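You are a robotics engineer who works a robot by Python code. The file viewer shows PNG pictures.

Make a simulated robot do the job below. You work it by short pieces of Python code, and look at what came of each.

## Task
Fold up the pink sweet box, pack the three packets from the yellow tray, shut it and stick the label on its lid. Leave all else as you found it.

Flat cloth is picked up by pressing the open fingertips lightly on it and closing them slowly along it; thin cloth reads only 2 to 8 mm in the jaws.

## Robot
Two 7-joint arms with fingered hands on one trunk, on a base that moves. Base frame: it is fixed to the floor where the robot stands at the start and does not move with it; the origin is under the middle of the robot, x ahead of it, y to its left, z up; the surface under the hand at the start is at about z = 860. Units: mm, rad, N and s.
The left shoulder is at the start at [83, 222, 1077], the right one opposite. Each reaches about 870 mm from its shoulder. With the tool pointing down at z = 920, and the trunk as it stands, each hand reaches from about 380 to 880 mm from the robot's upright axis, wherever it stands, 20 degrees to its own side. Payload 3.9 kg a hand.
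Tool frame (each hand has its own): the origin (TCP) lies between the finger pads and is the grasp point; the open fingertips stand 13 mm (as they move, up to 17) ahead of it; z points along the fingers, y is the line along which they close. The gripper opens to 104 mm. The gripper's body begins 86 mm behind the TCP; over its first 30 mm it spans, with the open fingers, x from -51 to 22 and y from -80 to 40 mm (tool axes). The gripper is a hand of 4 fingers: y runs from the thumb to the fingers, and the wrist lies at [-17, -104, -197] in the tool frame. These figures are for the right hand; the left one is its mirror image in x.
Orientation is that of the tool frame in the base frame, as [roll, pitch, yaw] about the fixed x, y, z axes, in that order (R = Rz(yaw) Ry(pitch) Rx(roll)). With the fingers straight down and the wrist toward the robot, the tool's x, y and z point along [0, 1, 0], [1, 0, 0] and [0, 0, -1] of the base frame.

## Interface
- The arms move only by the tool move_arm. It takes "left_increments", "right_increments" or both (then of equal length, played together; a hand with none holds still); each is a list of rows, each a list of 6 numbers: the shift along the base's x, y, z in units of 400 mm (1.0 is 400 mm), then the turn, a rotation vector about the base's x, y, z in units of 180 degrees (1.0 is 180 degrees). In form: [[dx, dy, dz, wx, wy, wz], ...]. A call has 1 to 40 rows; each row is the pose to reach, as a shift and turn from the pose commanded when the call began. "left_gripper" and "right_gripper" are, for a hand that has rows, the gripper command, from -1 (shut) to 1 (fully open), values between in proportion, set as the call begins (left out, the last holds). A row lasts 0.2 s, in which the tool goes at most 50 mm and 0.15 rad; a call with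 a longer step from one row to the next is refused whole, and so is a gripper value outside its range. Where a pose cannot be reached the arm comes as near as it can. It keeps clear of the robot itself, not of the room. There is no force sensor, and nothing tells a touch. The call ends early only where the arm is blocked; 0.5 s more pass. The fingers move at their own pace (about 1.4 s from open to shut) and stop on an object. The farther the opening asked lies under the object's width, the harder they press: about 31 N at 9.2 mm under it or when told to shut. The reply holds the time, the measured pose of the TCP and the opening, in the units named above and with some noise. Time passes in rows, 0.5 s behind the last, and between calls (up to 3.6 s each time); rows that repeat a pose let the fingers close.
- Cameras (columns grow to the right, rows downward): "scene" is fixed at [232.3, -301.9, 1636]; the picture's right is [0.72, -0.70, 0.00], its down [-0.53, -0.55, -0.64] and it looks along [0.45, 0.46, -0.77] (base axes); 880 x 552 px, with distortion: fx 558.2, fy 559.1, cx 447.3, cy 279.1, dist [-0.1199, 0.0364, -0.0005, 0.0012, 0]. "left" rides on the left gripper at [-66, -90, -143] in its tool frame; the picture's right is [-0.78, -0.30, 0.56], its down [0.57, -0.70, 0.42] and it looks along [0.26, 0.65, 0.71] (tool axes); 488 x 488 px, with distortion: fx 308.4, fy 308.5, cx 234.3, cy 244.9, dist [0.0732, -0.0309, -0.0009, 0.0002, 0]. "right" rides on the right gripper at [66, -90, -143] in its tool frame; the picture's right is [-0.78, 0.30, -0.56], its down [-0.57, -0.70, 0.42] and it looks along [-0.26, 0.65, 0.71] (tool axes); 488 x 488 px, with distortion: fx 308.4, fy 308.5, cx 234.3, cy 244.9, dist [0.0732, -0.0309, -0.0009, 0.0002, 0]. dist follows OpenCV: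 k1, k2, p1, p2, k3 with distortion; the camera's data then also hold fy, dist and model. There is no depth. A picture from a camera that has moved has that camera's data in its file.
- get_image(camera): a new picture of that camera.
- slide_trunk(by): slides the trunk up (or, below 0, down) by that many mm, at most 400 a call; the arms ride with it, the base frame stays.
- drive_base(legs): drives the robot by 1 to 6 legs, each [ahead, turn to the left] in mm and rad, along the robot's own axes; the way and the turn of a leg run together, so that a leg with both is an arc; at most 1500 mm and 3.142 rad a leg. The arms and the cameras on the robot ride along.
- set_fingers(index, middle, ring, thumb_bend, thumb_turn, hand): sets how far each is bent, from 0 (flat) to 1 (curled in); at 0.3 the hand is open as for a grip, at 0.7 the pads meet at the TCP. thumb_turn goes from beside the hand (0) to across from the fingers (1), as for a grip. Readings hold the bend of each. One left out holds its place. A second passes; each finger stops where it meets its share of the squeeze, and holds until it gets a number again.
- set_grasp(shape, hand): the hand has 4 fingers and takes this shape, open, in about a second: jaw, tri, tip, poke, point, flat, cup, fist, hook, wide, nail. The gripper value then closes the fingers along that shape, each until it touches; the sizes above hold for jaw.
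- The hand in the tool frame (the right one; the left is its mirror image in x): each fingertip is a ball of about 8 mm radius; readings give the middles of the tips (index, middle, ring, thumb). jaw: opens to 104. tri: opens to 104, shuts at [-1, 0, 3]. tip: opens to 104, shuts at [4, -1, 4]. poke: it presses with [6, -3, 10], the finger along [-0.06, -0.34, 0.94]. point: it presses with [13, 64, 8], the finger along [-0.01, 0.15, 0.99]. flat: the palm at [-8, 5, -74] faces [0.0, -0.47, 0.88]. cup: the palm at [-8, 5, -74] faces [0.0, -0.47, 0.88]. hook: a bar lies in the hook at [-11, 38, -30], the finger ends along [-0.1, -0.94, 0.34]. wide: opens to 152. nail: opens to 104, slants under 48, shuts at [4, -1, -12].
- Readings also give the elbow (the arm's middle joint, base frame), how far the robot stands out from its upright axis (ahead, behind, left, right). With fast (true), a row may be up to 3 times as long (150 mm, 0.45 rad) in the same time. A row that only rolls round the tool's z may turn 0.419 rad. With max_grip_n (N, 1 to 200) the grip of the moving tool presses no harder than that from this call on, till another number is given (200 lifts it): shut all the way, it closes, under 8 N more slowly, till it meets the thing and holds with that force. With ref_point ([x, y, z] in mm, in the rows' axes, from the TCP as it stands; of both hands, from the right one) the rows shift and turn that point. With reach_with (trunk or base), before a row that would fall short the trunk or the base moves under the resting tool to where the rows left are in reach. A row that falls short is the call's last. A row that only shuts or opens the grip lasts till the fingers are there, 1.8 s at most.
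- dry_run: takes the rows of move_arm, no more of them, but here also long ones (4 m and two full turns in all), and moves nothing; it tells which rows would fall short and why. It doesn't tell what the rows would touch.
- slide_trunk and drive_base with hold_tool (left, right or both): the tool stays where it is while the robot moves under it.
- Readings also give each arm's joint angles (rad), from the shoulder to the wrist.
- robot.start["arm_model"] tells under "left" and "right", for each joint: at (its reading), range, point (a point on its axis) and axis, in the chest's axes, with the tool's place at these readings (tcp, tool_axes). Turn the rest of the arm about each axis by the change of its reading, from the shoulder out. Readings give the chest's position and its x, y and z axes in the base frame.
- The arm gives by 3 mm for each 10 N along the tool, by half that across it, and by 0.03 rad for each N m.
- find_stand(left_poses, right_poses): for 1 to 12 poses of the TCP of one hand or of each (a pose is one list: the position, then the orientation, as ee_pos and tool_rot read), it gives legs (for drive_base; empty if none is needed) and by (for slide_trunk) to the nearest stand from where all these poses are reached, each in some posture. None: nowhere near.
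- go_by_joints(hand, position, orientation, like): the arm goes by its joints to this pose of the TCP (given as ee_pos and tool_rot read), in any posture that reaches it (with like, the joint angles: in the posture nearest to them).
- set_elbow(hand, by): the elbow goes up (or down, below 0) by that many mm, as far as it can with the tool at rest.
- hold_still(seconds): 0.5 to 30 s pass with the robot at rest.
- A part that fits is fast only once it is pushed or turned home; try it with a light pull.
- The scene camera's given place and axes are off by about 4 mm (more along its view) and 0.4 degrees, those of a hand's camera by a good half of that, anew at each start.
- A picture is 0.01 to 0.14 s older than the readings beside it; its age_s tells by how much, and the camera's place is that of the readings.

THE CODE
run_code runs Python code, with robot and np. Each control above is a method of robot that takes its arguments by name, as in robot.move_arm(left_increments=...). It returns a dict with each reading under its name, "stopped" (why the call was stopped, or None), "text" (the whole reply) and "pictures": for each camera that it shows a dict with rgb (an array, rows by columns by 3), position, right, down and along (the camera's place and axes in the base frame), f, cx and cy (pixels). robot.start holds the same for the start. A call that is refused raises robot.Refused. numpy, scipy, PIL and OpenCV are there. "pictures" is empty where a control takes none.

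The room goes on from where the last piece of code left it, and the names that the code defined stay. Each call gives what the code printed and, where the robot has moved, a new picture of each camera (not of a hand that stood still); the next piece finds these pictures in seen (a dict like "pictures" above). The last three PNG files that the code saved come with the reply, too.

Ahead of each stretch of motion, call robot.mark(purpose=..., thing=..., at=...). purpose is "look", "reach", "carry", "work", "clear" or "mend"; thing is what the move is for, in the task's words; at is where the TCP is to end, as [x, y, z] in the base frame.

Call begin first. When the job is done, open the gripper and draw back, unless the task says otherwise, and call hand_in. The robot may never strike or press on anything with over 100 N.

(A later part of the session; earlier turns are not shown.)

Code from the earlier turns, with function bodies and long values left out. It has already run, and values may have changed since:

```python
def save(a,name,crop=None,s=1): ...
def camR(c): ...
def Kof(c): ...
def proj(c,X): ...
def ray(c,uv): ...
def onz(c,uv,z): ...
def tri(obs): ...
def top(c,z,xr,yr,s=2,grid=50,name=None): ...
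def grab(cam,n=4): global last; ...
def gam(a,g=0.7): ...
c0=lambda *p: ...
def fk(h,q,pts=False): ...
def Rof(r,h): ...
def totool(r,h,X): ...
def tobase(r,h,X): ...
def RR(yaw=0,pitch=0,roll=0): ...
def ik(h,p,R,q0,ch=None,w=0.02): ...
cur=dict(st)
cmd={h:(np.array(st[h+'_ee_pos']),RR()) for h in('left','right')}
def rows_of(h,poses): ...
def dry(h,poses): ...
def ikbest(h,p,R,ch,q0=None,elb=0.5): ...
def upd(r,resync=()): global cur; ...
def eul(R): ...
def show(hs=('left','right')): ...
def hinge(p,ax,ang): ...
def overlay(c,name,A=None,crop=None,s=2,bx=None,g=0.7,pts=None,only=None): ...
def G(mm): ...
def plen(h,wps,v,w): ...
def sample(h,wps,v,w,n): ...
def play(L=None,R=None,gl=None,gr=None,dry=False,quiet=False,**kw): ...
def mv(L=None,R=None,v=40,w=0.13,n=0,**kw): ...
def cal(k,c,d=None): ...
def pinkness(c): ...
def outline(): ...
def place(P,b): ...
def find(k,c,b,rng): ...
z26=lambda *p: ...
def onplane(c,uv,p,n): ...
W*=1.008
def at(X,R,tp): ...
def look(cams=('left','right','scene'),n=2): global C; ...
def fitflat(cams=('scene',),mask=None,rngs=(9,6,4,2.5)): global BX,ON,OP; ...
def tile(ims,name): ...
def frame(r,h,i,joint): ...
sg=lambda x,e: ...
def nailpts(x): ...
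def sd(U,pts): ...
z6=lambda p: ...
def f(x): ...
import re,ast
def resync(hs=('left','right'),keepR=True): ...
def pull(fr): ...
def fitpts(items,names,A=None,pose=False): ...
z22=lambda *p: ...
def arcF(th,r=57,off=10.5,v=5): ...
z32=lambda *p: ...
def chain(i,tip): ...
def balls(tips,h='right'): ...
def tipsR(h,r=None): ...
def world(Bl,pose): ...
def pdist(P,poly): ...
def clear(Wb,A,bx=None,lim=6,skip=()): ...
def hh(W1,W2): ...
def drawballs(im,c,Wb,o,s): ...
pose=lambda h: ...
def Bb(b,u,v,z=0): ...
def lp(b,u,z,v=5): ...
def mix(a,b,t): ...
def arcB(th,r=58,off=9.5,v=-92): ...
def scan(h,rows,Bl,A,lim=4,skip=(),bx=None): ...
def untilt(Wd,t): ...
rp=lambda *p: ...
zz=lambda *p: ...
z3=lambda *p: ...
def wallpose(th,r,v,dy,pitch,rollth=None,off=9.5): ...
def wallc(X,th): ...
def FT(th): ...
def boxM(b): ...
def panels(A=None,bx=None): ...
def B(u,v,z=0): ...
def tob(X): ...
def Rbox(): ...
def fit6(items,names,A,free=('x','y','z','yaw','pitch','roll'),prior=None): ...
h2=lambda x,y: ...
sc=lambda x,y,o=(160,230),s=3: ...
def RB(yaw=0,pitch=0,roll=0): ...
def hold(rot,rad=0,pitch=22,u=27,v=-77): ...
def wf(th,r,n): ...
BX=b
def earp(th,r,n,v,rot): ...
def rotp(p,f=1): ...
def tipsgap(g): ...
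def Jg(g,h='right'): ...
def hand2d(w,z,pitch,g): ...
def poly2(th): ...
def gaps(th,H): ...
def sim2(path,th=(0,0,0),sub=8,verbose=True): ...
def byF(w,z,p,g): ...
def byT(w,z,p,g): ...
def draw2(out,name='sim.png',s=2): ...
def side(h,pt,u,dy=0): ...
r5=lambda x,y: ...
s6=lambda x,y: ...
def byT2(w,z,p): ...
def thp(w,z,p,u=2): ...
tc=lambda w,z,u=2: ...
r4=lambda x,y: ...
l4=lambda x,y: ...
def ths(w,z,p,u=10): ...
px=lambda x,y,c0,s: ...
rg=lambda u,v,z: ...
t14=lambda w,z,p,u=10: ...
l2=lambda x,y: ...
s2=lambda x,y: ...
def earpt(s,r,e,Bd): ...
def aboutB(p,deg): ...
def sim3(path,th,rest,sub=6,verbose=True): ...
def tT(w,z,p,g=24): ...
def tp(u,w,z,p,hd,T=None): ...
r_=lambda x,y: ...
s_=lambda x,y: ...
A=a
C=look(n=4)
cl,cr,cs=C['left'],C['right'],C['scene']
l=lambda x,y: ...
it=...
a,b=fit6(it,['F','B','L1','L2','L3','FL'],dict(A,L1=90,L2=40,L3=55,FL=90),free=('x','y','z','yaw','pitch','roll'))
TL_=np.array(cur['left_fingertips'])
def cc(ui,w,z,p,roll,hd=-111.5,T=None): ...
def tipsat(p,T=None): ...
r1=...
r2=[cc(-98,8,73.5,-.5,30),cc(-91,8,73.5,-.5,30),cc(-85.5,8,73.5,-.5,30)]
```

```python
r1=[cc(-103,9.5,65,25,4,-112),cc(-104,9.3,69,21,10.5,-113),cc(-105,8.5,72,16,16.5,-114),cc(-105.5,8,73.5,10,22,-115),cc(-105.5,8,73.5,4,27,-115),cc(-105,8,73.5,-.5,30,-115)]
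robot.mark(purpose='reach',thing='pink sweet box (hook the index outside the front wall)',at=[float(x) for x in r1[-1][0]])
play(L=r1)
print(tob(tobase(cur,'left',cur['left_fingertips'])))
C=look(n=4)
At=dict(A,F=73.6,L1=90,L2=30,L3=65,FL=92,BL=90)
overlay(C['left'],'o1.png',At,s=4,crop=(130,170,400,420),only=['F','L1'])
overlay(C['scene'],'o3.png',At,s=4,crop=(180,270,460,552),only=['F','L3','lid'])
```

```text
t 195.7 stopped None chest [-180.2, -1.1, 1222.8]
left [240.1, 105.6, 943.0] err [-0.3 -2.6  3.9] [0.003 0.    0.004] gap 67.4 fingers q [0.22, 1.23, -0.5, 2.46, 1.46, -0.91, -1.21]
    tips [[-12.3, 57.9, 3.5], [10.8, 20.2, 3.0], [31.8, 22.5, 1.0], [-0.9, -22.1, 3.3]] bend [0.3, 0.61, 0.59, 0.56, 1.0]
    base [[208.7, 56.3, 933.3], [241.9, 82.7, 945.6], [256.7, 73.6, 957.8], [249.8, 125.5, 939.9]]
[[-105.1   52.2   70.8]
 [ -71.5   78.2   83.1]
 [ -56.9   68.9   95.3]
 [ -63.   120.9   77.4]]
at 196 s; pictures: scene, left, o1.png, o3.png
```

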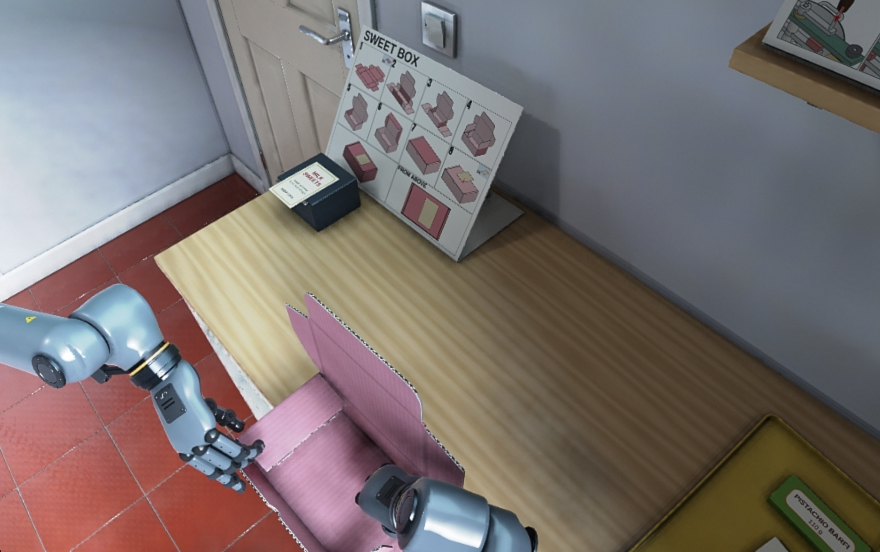

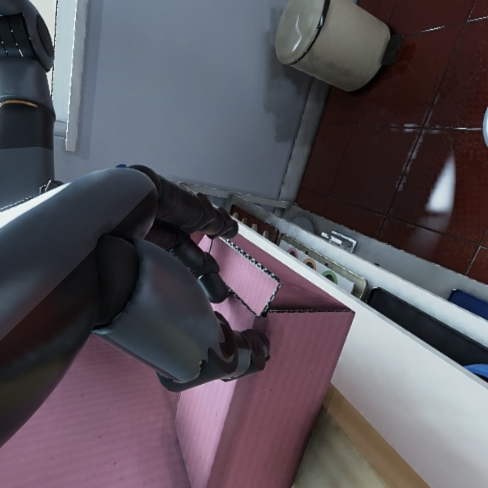

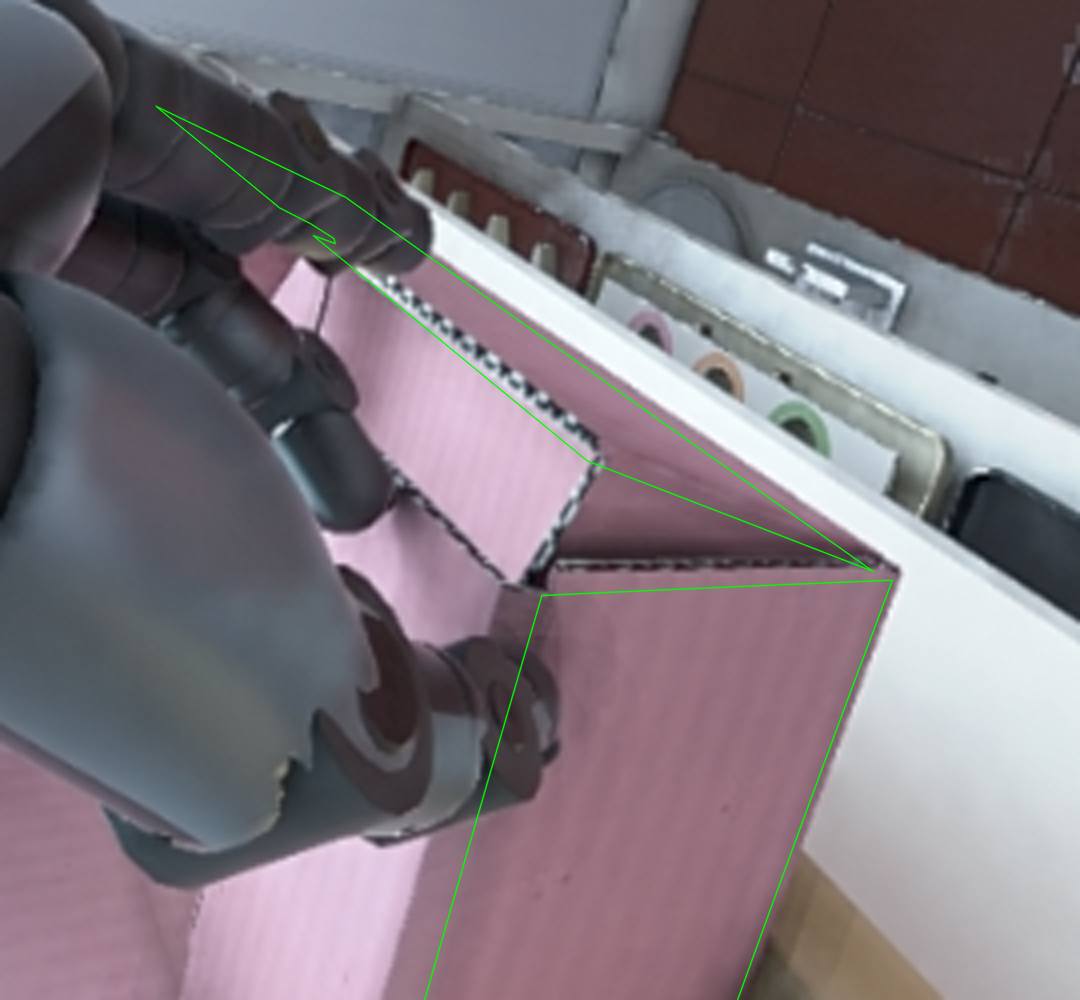

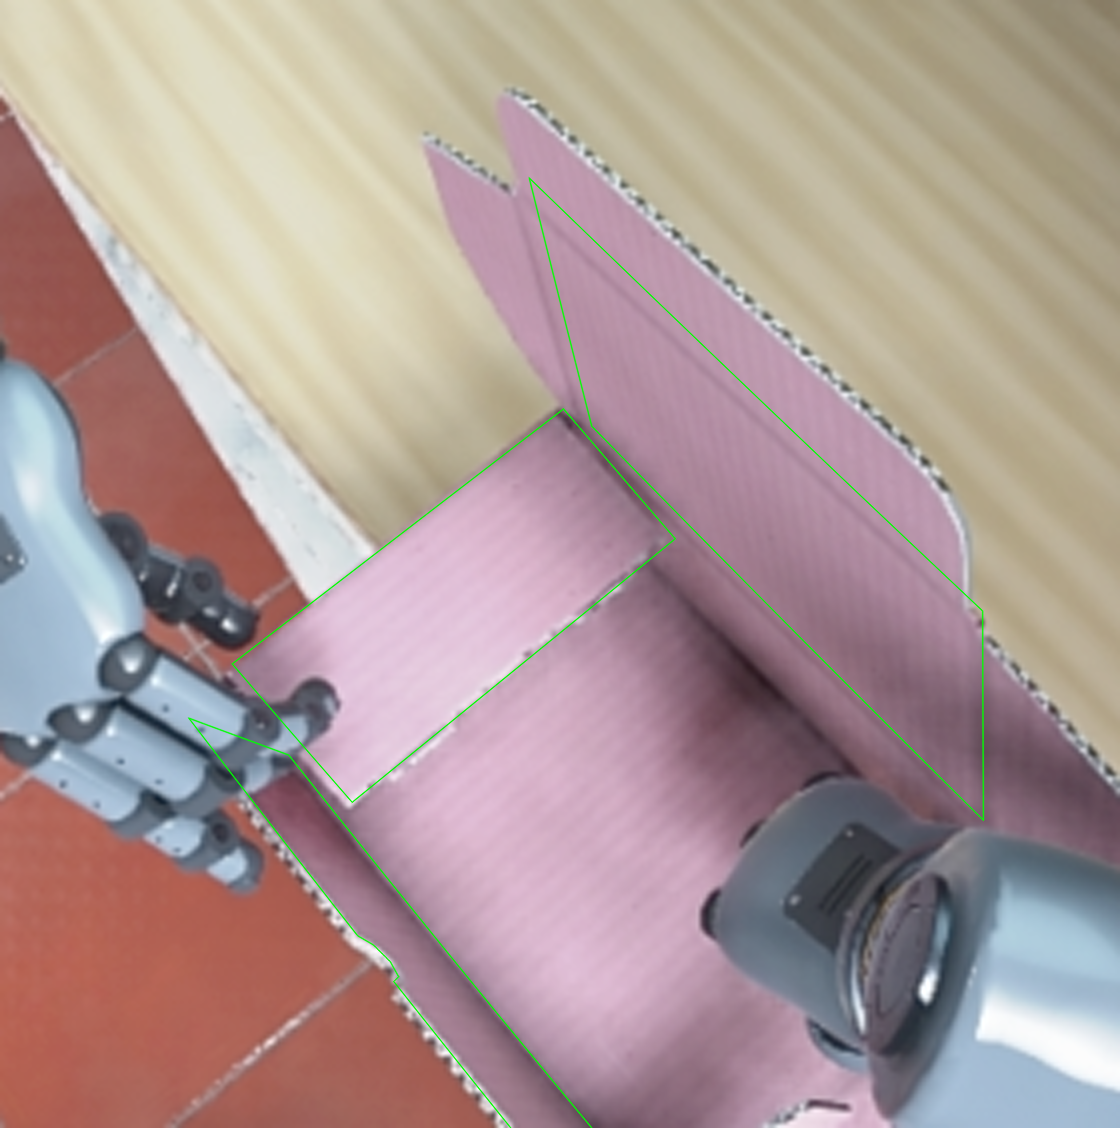

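```python
for h in ('left','right'):
    t=robot.dry_run(**{h+'_increments':[[0]*6]})['text'];T=np.array(ast.literal_eval(re.search(r'\(base frame\): (\[\[.*\]\])',t).group(1)))
    print(h,'measured - dryrun',(tobase(cur,h,cur[h+'_fingertips'])-T).mean(0).round(1),' measured - mycmd',(np.array(cur[h+'_ee_pos'])-cmd[h][0]).round(1))
```

```text
left measured - dryrun [-1.   0.   5.1]  measured - mycmd [-0.3 -2.6  3.9]
right measured - dryrun [-1.   3.7 10.6]  measured - mycmd [-4.   3.8 11.2]
at 196 s; pictures: scene
```

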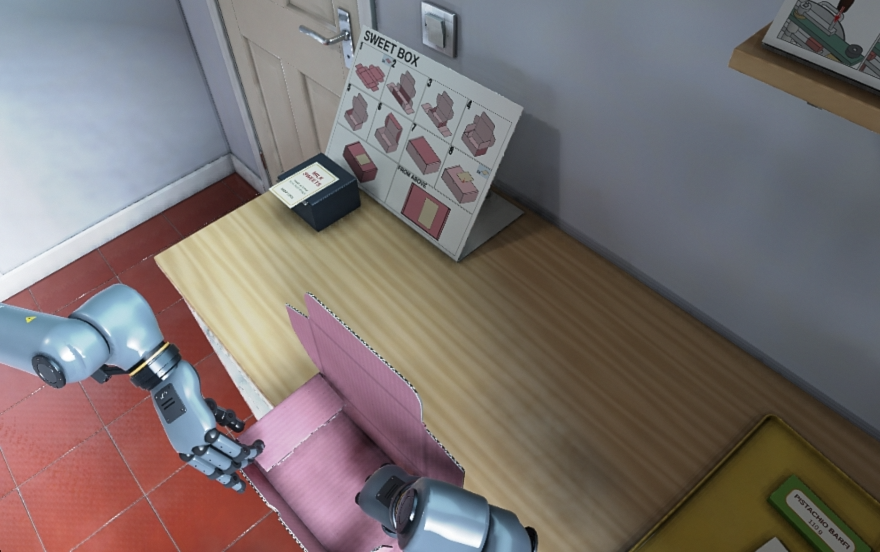

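```python
resync(['left'])
TL_=np.array(cur['left_fingertips']); Pm=tobase(cur,'left',TL_)[1]
Rk=RB(-115,-4.5,30); du=Rbox()@np.array([1.,0,0]); dv=Rbox()@np.array([0,-1.,0])
k0=at(Pm+[0,0,.3]+1.0*dv,Rk,TL_[1])
r2=[k0,(k0[0]+6*du,Rk),(k0[0]+13*du,Rk),(k0[0]+19*du,Rk)]
for p in r2: print(tipsat(p).tolist())
robot.mark(purpose='work',thing='pink sweet box (front wall upright)',at=[float(x) for x in r2[-1][0]])
play(L=r2)
print(tob(tobase(cur,'left',cur['left_fingertips'])))
C=look(n=4)
At=dict(A,F=87,L1=90,L2=40,L3=55,FL=90,BL=90)
overlay(C['left'],'o1.png',At,s=4,crop=(130,170,400,420),only=['F','L1'])
overlay(C['scene'],'o3.png',At,s=4,crop=(180,270,460,552),only=['F','L3','lid'])
overlay(C['right'],'o2.png',At,s=3,crop=(60,0,440,260),g=1,only=['F','FL','BL'])
```

```text
resync left [241.2 105.6 937.8] [240.1, 105.6, 943.0]
[[-103.9, 50.9, 68.8], [-71.5, 77.2, 83.4], [-56.9, 67.7, 95.5], [-64.2, 120.4, 80.1]]
[[-97.9, 50.9, 68.8], [-65.5, 77.2, 83.4], [-50.9, 67.7, 95.5], [-58.2, 120.4, 80.1]]
[[-90.9, 50.9, 68.8], [-58.5, 77.2, 83.4], [-43.9, 67.7, 95.5], [-51.2, 120.4, 80.1]]
[[-84.9, 50.9, 68.8], [-52.5, 77.2, 83.4], [-37.9, 67.7, 95.5], [-45.2, 120.4, 80.1]]
t 197.0 stopped None chest [-180.2, -0.8, 1222.8]
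left [256.6, 105.8, 944.8] err [-1.9  0.9  0.4] [-0.001  0.012  0.004] gap 68.9 fingers q [0.3, 1.2, -0.56, 2.43, 1.38, -0.96, -1.12]
    tips [[-11.7, 59.6, 1.7], [11.1, 21.1, 3.6], [31.8, 22.5, 1.0], [-0.9, -22.1, 3.3]] bend [0.29, 0.6, 0.59, 0.56, 1.0]
    base [[226.0, 54.4, 933.9], [259.4, 81.9, 945.8], [274.1, 73.6, 958.1], [265.6, 126.2, 942.9]]
[[-87.8  50.2  71.4]
 [-54.1  77.1  83.3]
 [-39.4  68.7  95.6]
 [-47.2 121.3  80.4]]
at 197 s; pictures: scene, left, o1.png, o3.png, o2.png
```

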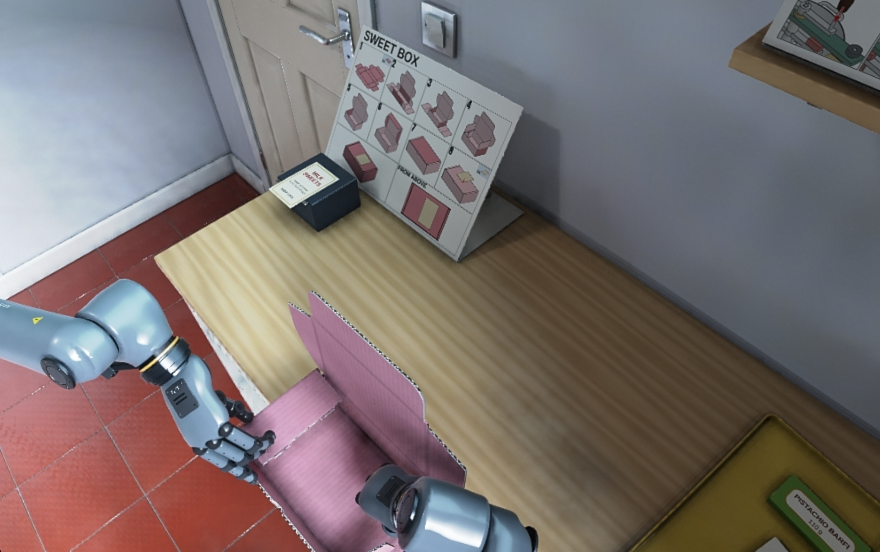

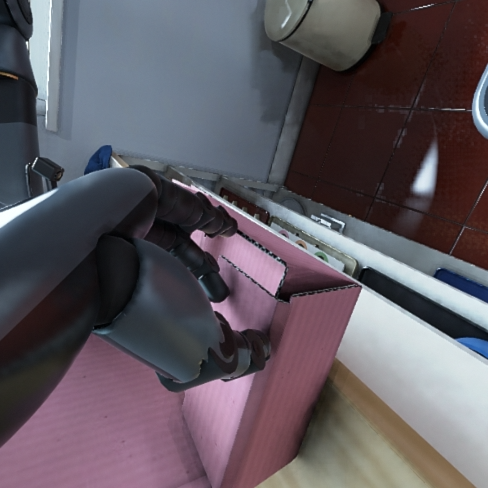

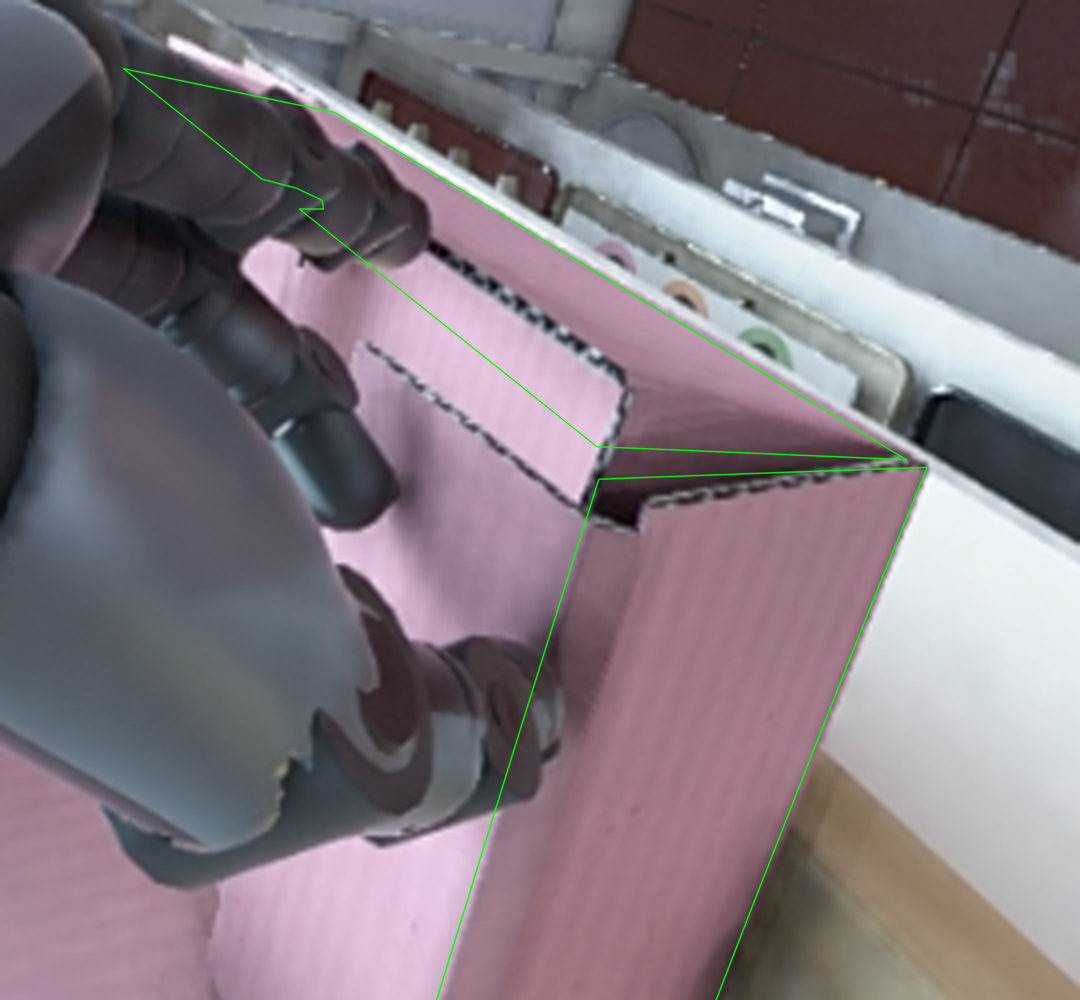

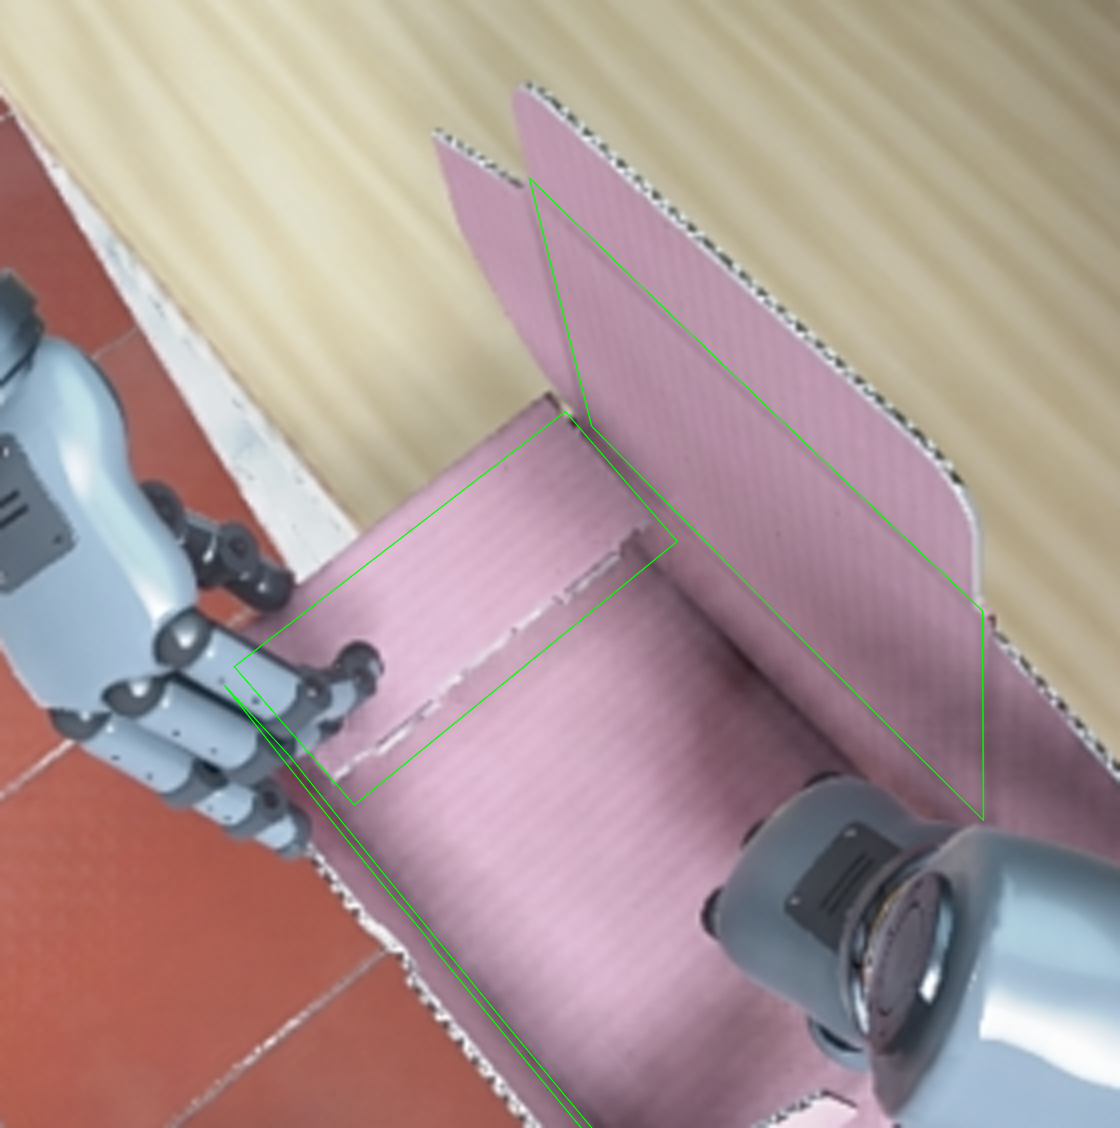

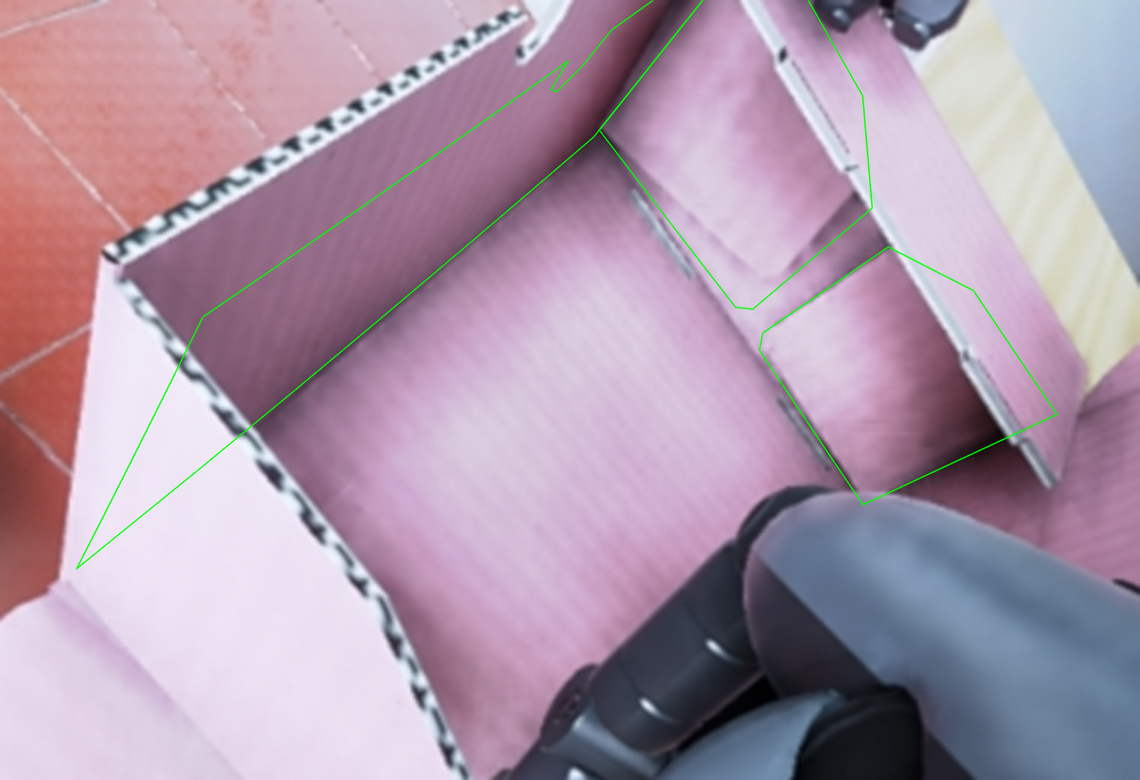

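```python
def t2(u,w,z,p,roll,hd=-115): return at(B(u,W+w,z),RB(hd,p,roll),TL_[3])
ra=[t2(-47,4.5,80.3,3,28),t2(-47,3.5,80,11,26),t2(-48,4,78.5,19,24),t2(-50,6,75,24,24),t2(-54,8,70.5,24,24),t2(-58,9,66,24,24)]
robot.mark(purpose='mend',thing='pink sweet box (thumb back onto the left wall)',at=[float(x) for x in ra[-1][0]])
play(L=ra)
print(tob(tobase(cur,'left',cur['left_fingertips'])))
C=look(n=4)
At=dict(A,F=75,L1=90,L2=35,L3=45,FL=90,BL=90)
overlay(C['left'],'o1.png',At,s=4,crop=(130,170,400,420),only=['F','L1'])
overlay(C['scene'],'o3.png',At,s=4,crop=(180,270,460,552),only=['F','L3','lid'])
```

```text
t 199.4 stopped None chest [-179.8, -0.7, 1222.8]
left [242.9, 112.4, 939.1] err [-0.4 -1.2 -0.7] [0.014 0.008 0.004] gap 68.3 fingers q [0.25, 1.06, -0.38, 2.08, 2.09, -1.2, -1.65]
    tips [[-11.9, 59.3, 2.5], [10.9, 22.3, 3.7], [31.8, 22.5, 1.0], [-0.9, -22.1, 3.3]] bend [0.3, 0.59, 0.59, 0.56, 1.0]
    base [[202.6, 69.8, 953.9], [241.1, 89.2, 948.4], [258.0, 82.5, 959.0], [254.2, 128.1, 927.9]]
[[-111.    65.8   91.4]
 [ -72.2   84.7   85.9]
 [ -55.4   77.8   96.5]
 [ -58.6  123.5   65.4]]
at 199 s; pictures: scene, left, o1.png, o3.png
```

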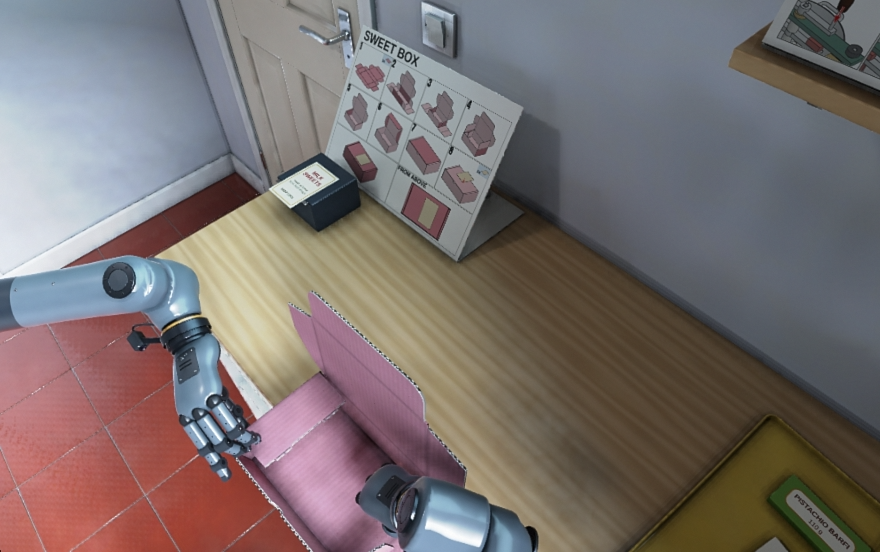

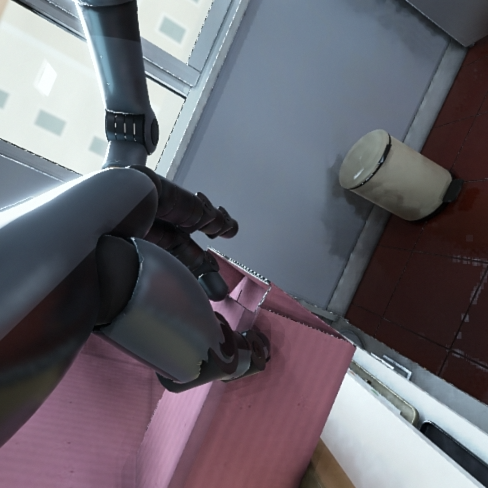

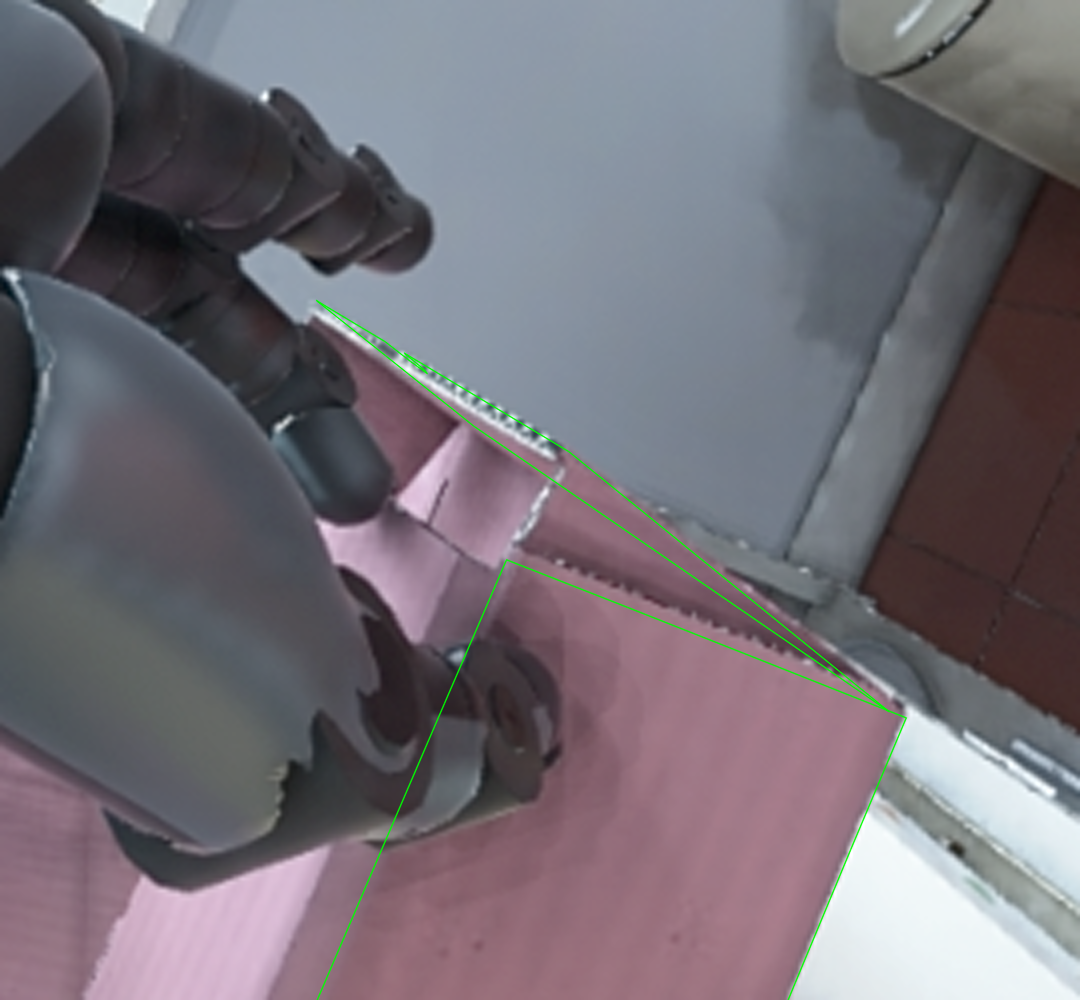

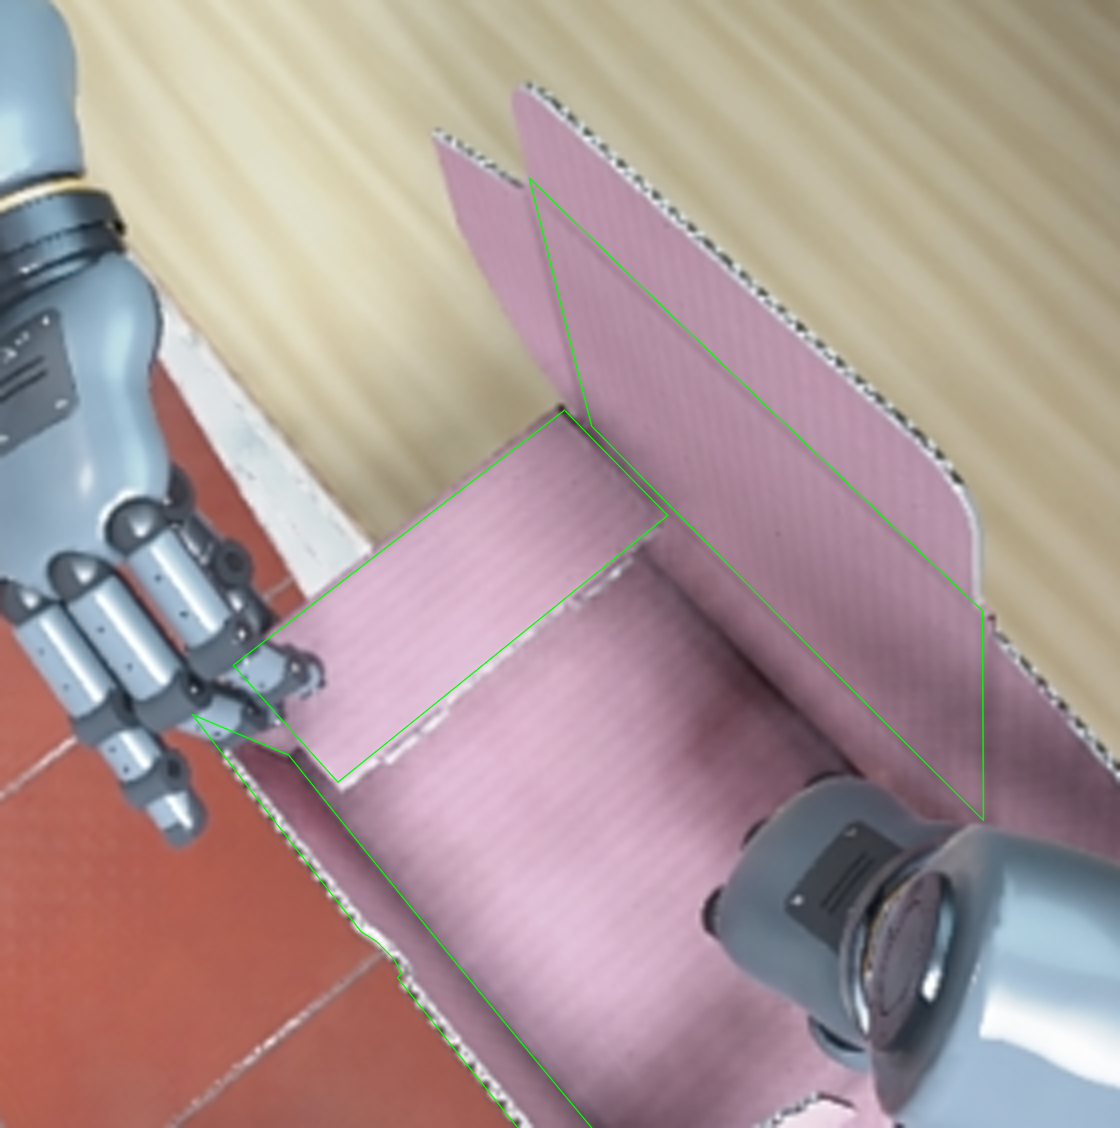

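```python
upd(robot.set_fingers(middle=0.85,hand='left')); show(['left'])
TL_=np.array(cur['left_fingertips'])
print(tob(tobase(cur,'left',TL_)))
Bl=balls(tipsR('left'),'left')
rc=[t2(-60,8.8,67.5,17,26),t2(-61,8.6,68.5,10,28),t2(-61,8.6,69,3,30),t2(-61,8.6,69,-2.5,30)]
for p in rc: print(tipsat(p).tolist(),clear(world(Bl,p),dict(A,F=76,L1=90,L2=35,L3=56,FL=90,BL=90),lim=5))
```

```text
t 200.4 stopped None chest [-180.7, 0.1, 1223.0]
left [243.3, 112.5, 938.9] err [-0.  -1.1 -0.9] [0.014 0.008 0.006] gap 67.8 fingers q [0.25, 1.06, -0.38, 2.08, 2.09, -1.2, -1.65]
    tips [[-11.9, 59.3, 2.5], [11.3, 16.2, 5.1], [31.8, 22.5, 1.0], [-0.9, -22.1, 3.3]] bend [0.3, 0.63, 0.59, 0.57, 1.0]
    base [[203.1, 69.8, 953.7], [245.3, 93.1, 945.0], [258.5, 82.7, 958.8], [254.5, 128.3, 927.7]]
[[-110.5   65.8   91.2]
 [ -68.    88.6   82.5]
 [ -54.9   77.9   96.3]
 [ -58.2  123.6   65.2]]
[[-111.5, 62.6, 84.8], [-69.5, 87.7, 81.4], [-57.2, 76.6, 95.5], [-60.0, 124.2, 67.5]] {'FL': ('thumbT', 3.2), 'L1': ('thumbT', -0.6), 'L2': ('thumbT', -0.5), 'L3': ('middleT', -1.8)}
[[-110.0, 58.6, 76.5], [-69.4, 86.0, 78.5], [-57.5, 74.4, 92.7], [-61.0, 124.0, 68.5]] {'FL': ('thumbT', 3.0), 'L1': ('thumbT', -0.8), 'L2': ('thumbT', -0.8), 'L3': ('middleT', -4.6)}
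[[-106.3, 55.5, 67.9], [-67.7, 84.8, 75.3], [-56.2, 72.8, 89.4], [-61.0, 124.0, 69.0]] {'FL': ('thumbT', 3.0), 'L1': ('thumbT', -0.8), 'L2': ('thumbT', -0.8), 'L3': ('middleT', -7.9)}
[[-102.8, 53.7, 61.1], [-66.0, 84.2, 72.1], [-54.4, 71.6, 85.7], [-61.0, 124.0, 69.0]] {'F': ('indexT', 4.1), 'FL': ('thumbT', 3.0), 'L1': ('thumbT', -0.8), 'L2': ('thumbT', -0.8), 'L3': ('middle2', -8.7)}
at 200 s; pictures: scene
```

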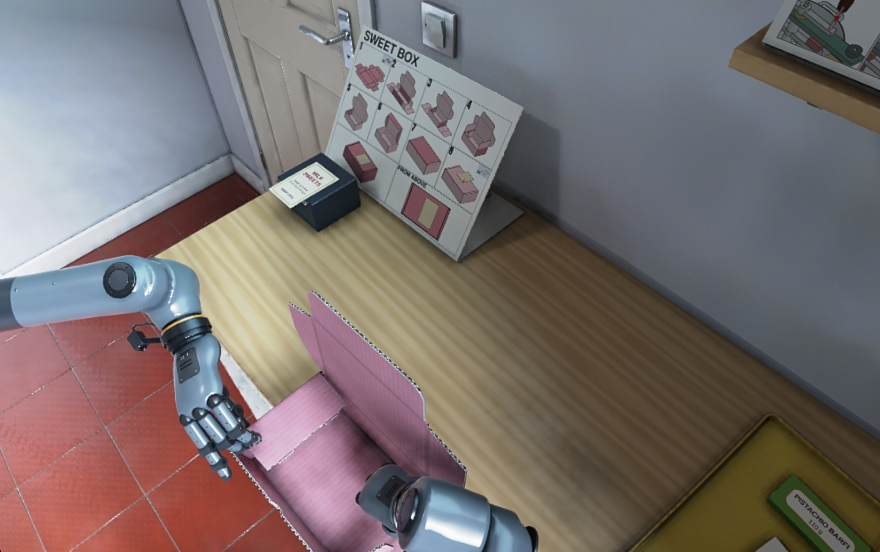

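```python
t=robot.dry_run(left_increments=[[0]*6])['text'];T=np.array(ast.literal_eval(re.search(r'\(base frame\): (\[\[.*\]\])',t).group(1)))
print(tob(T),((T-cmd['left'][0])@cmd['left'][1]).round(1))
C=look(n=4)
overlay(C['left'],'o1.png',At,s=4,crop=(130,170,400,420),only=['F','L1'])
overlay(C['scene'],'o3.png',dict(At,L3=58),s=4,crop=(180,270,460,552),only=['F','L3','lid'])
```

```text
[[-110.6   67.1   91.5]
 [ -68.3   89.5   83.5]
 [ -55.4   79.3   96.5]
 [ -56.8  124.3   66.5]] [[-11.9  59.    3.5]
 [ 11.2  16.4   5.4]
 [ 31.1  22.1   2. ]
 [  0.4 -22.5   3.1]]
at 200 s; pictures: scene, o1.png, o3.png
```

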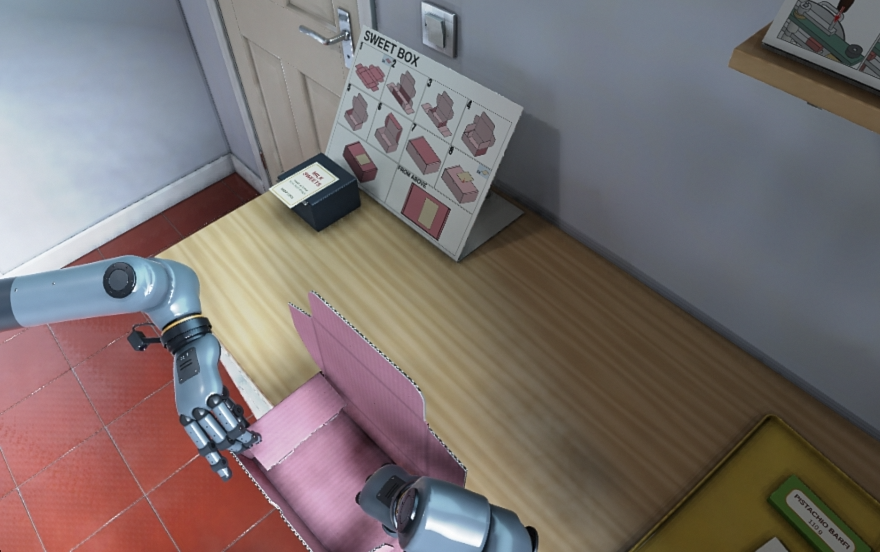

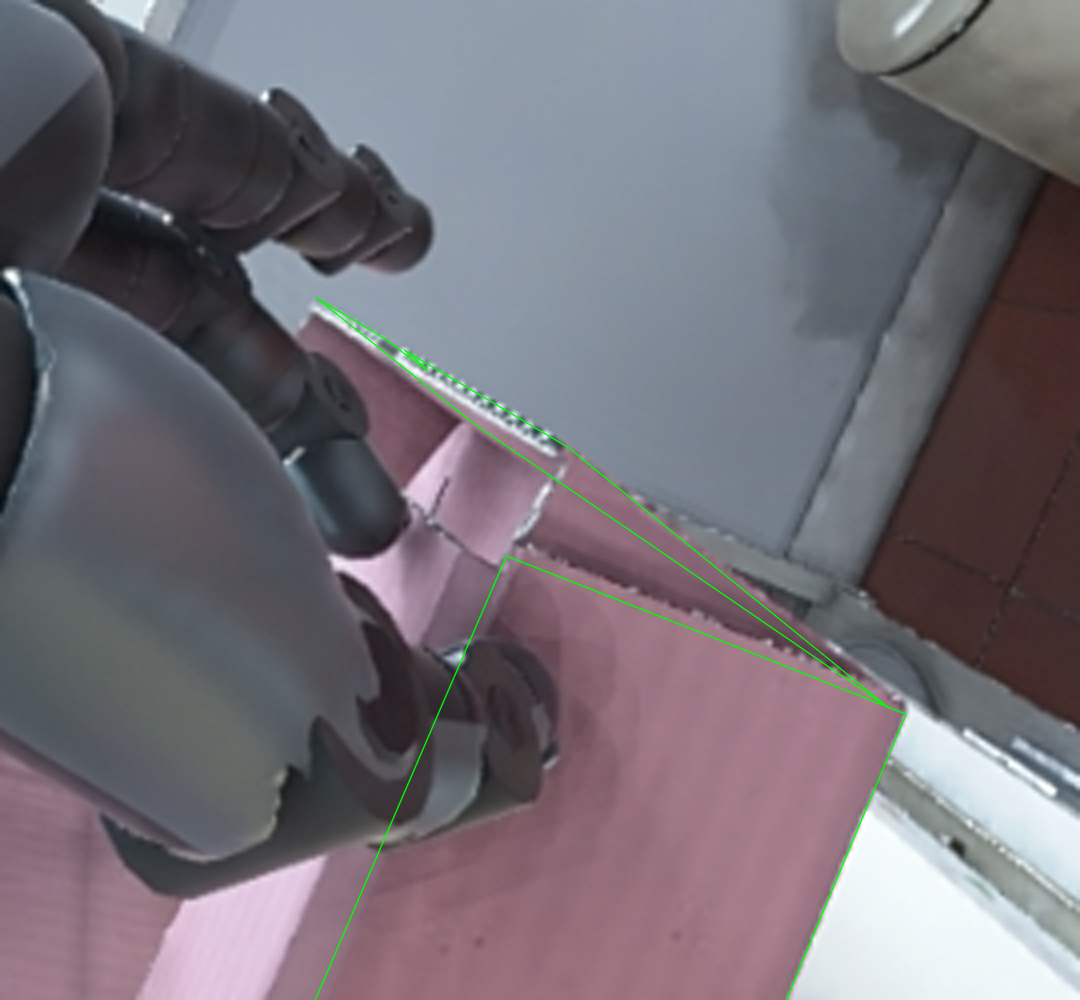

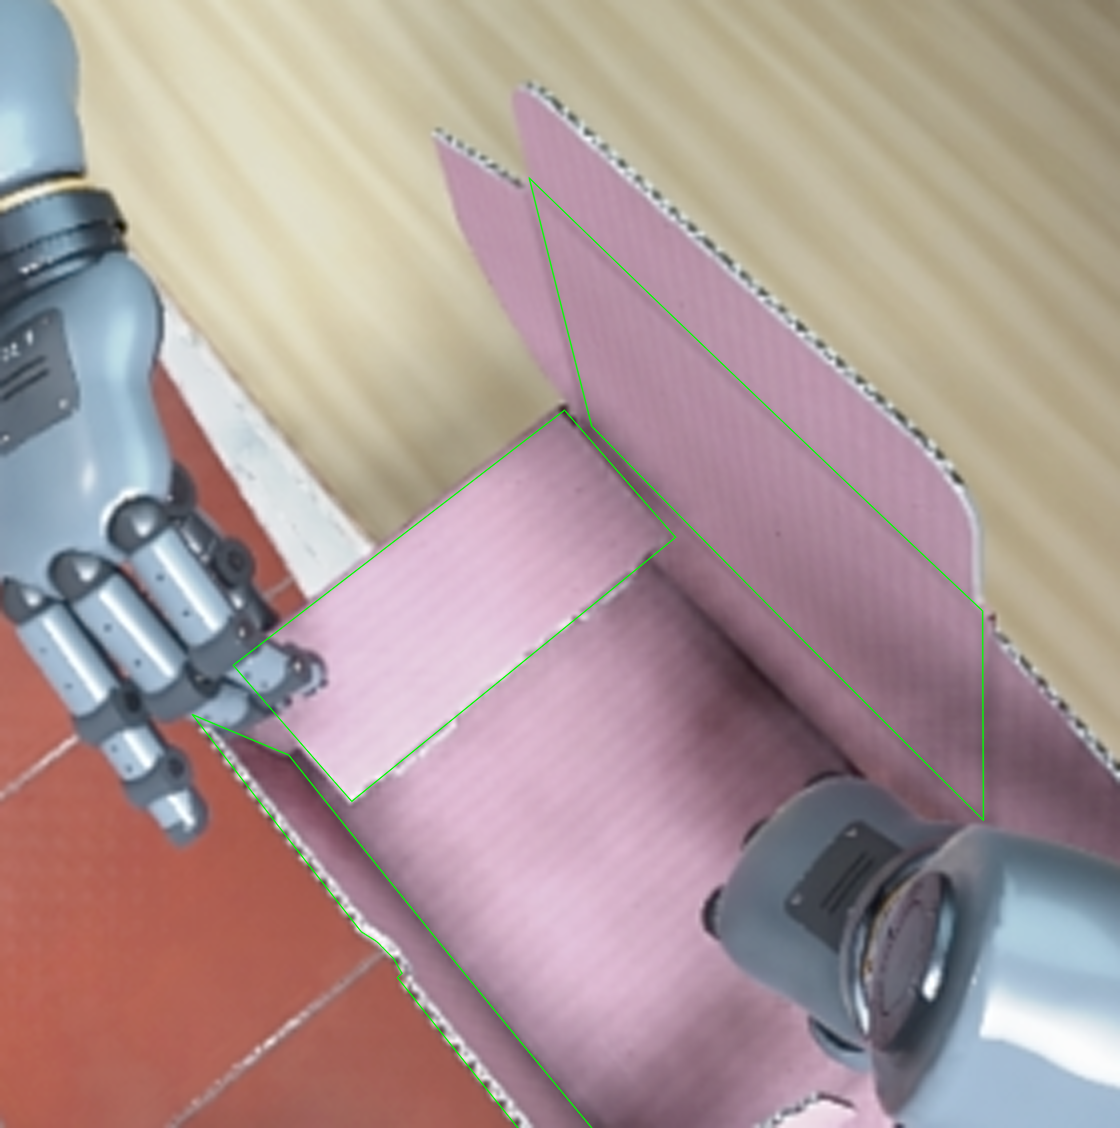

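```python
upd(robot.set_fingers(middle=0.59,hand='left'))
TL_=np.array(cur['left_fingertips']); print(TL_)
rc=[t2(-59,8.8,67.5,17,26),t2(-59,8.6,68.5,10,28),t2(-59,8.6,69,3,30),t2(-59,8.6,69,-2.5,30)]
for p in rc: print(tipsat(p).tolist())
robot.mark(purpose='reach',thing='pink sweet box (hook the index outside the front wall)',at=[float(x) for x in rc[-1][0]])
play(L=rc)
print(tob(tobase(cur,'left',cur['left_fingertips'])))
C=look(n=4)
overlay(C['left'],'o1.png',dict(At,F=76.5),s=4,crop=(130,170,400,420),only=['F','L1'])
overlay(C['scene'],'o3.png',dict(At,F=76.5,L2=40,L3=66),s=4,crop=(180,270,460,552),only=['F','L3','lid'])
```

```text
[[-11.9  59.3   2.5]
 [ 11.   17.1   6.1]
 [ 31.8  22.5   1. ]
 [ -0.1 -24.    2.4]]
[[-111.9, 61.0, 84.1], [-70.4, 85.0, 80.0], [-57.6, 74.9, 94.9], [-59.0, 124.2, 67.5]]
[[-109.2, 56.9, 75.6], [-69.0, 83.3, 76.8], [-56.7, 72.7, 91.8], [-59.0, 124.0, 68.5]]
[[-105.4, 53.8, 66.8], [-67.0, 82.3, 73.2], [-55.3, 71.1, 88.3], [-59.0, 124.0, 69.0]]
[[-101.7, 52.1, 59.9], [-65.1, 81.7, 69.8], [-53.3, 70.0, 84.4], [-59.0, 124.0, 69.0]]
t 203.0 stopped None chest [-179.6, 0.6, 1221.9]
left [241.6, 106.5, 934.7] err [-1.8 -0.5  2. ] [0.002 0.006 0.009] gap 69.6 fingers q [0.26, 1.24, -0.56, 2.46, 1.4, -0.9, -1.15]
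    tips [[-11.9, 59.3, 2.5], [10.6, 25.3, 8.3], [31.8, 22.5, 1.0], [1.2, -25.3, 3.0]] bend [0.3, 0.54, 0.59, 0.54, 1.0]
    base [[210.7, 55.5, 924.5], [244.3, 78.1, 931.8], [258.8, 74.5, 948.7], [253.6, 129.0, 933.6]]
[[-103.1   51.4   62. ]
 [ -69.2   73.6   69.3]
 [ -54.7   69.7   86.2]
 [ -59.1  124.3   71.1]]
at 203 s; pictures: scene, left, o1.png, o3.png
```

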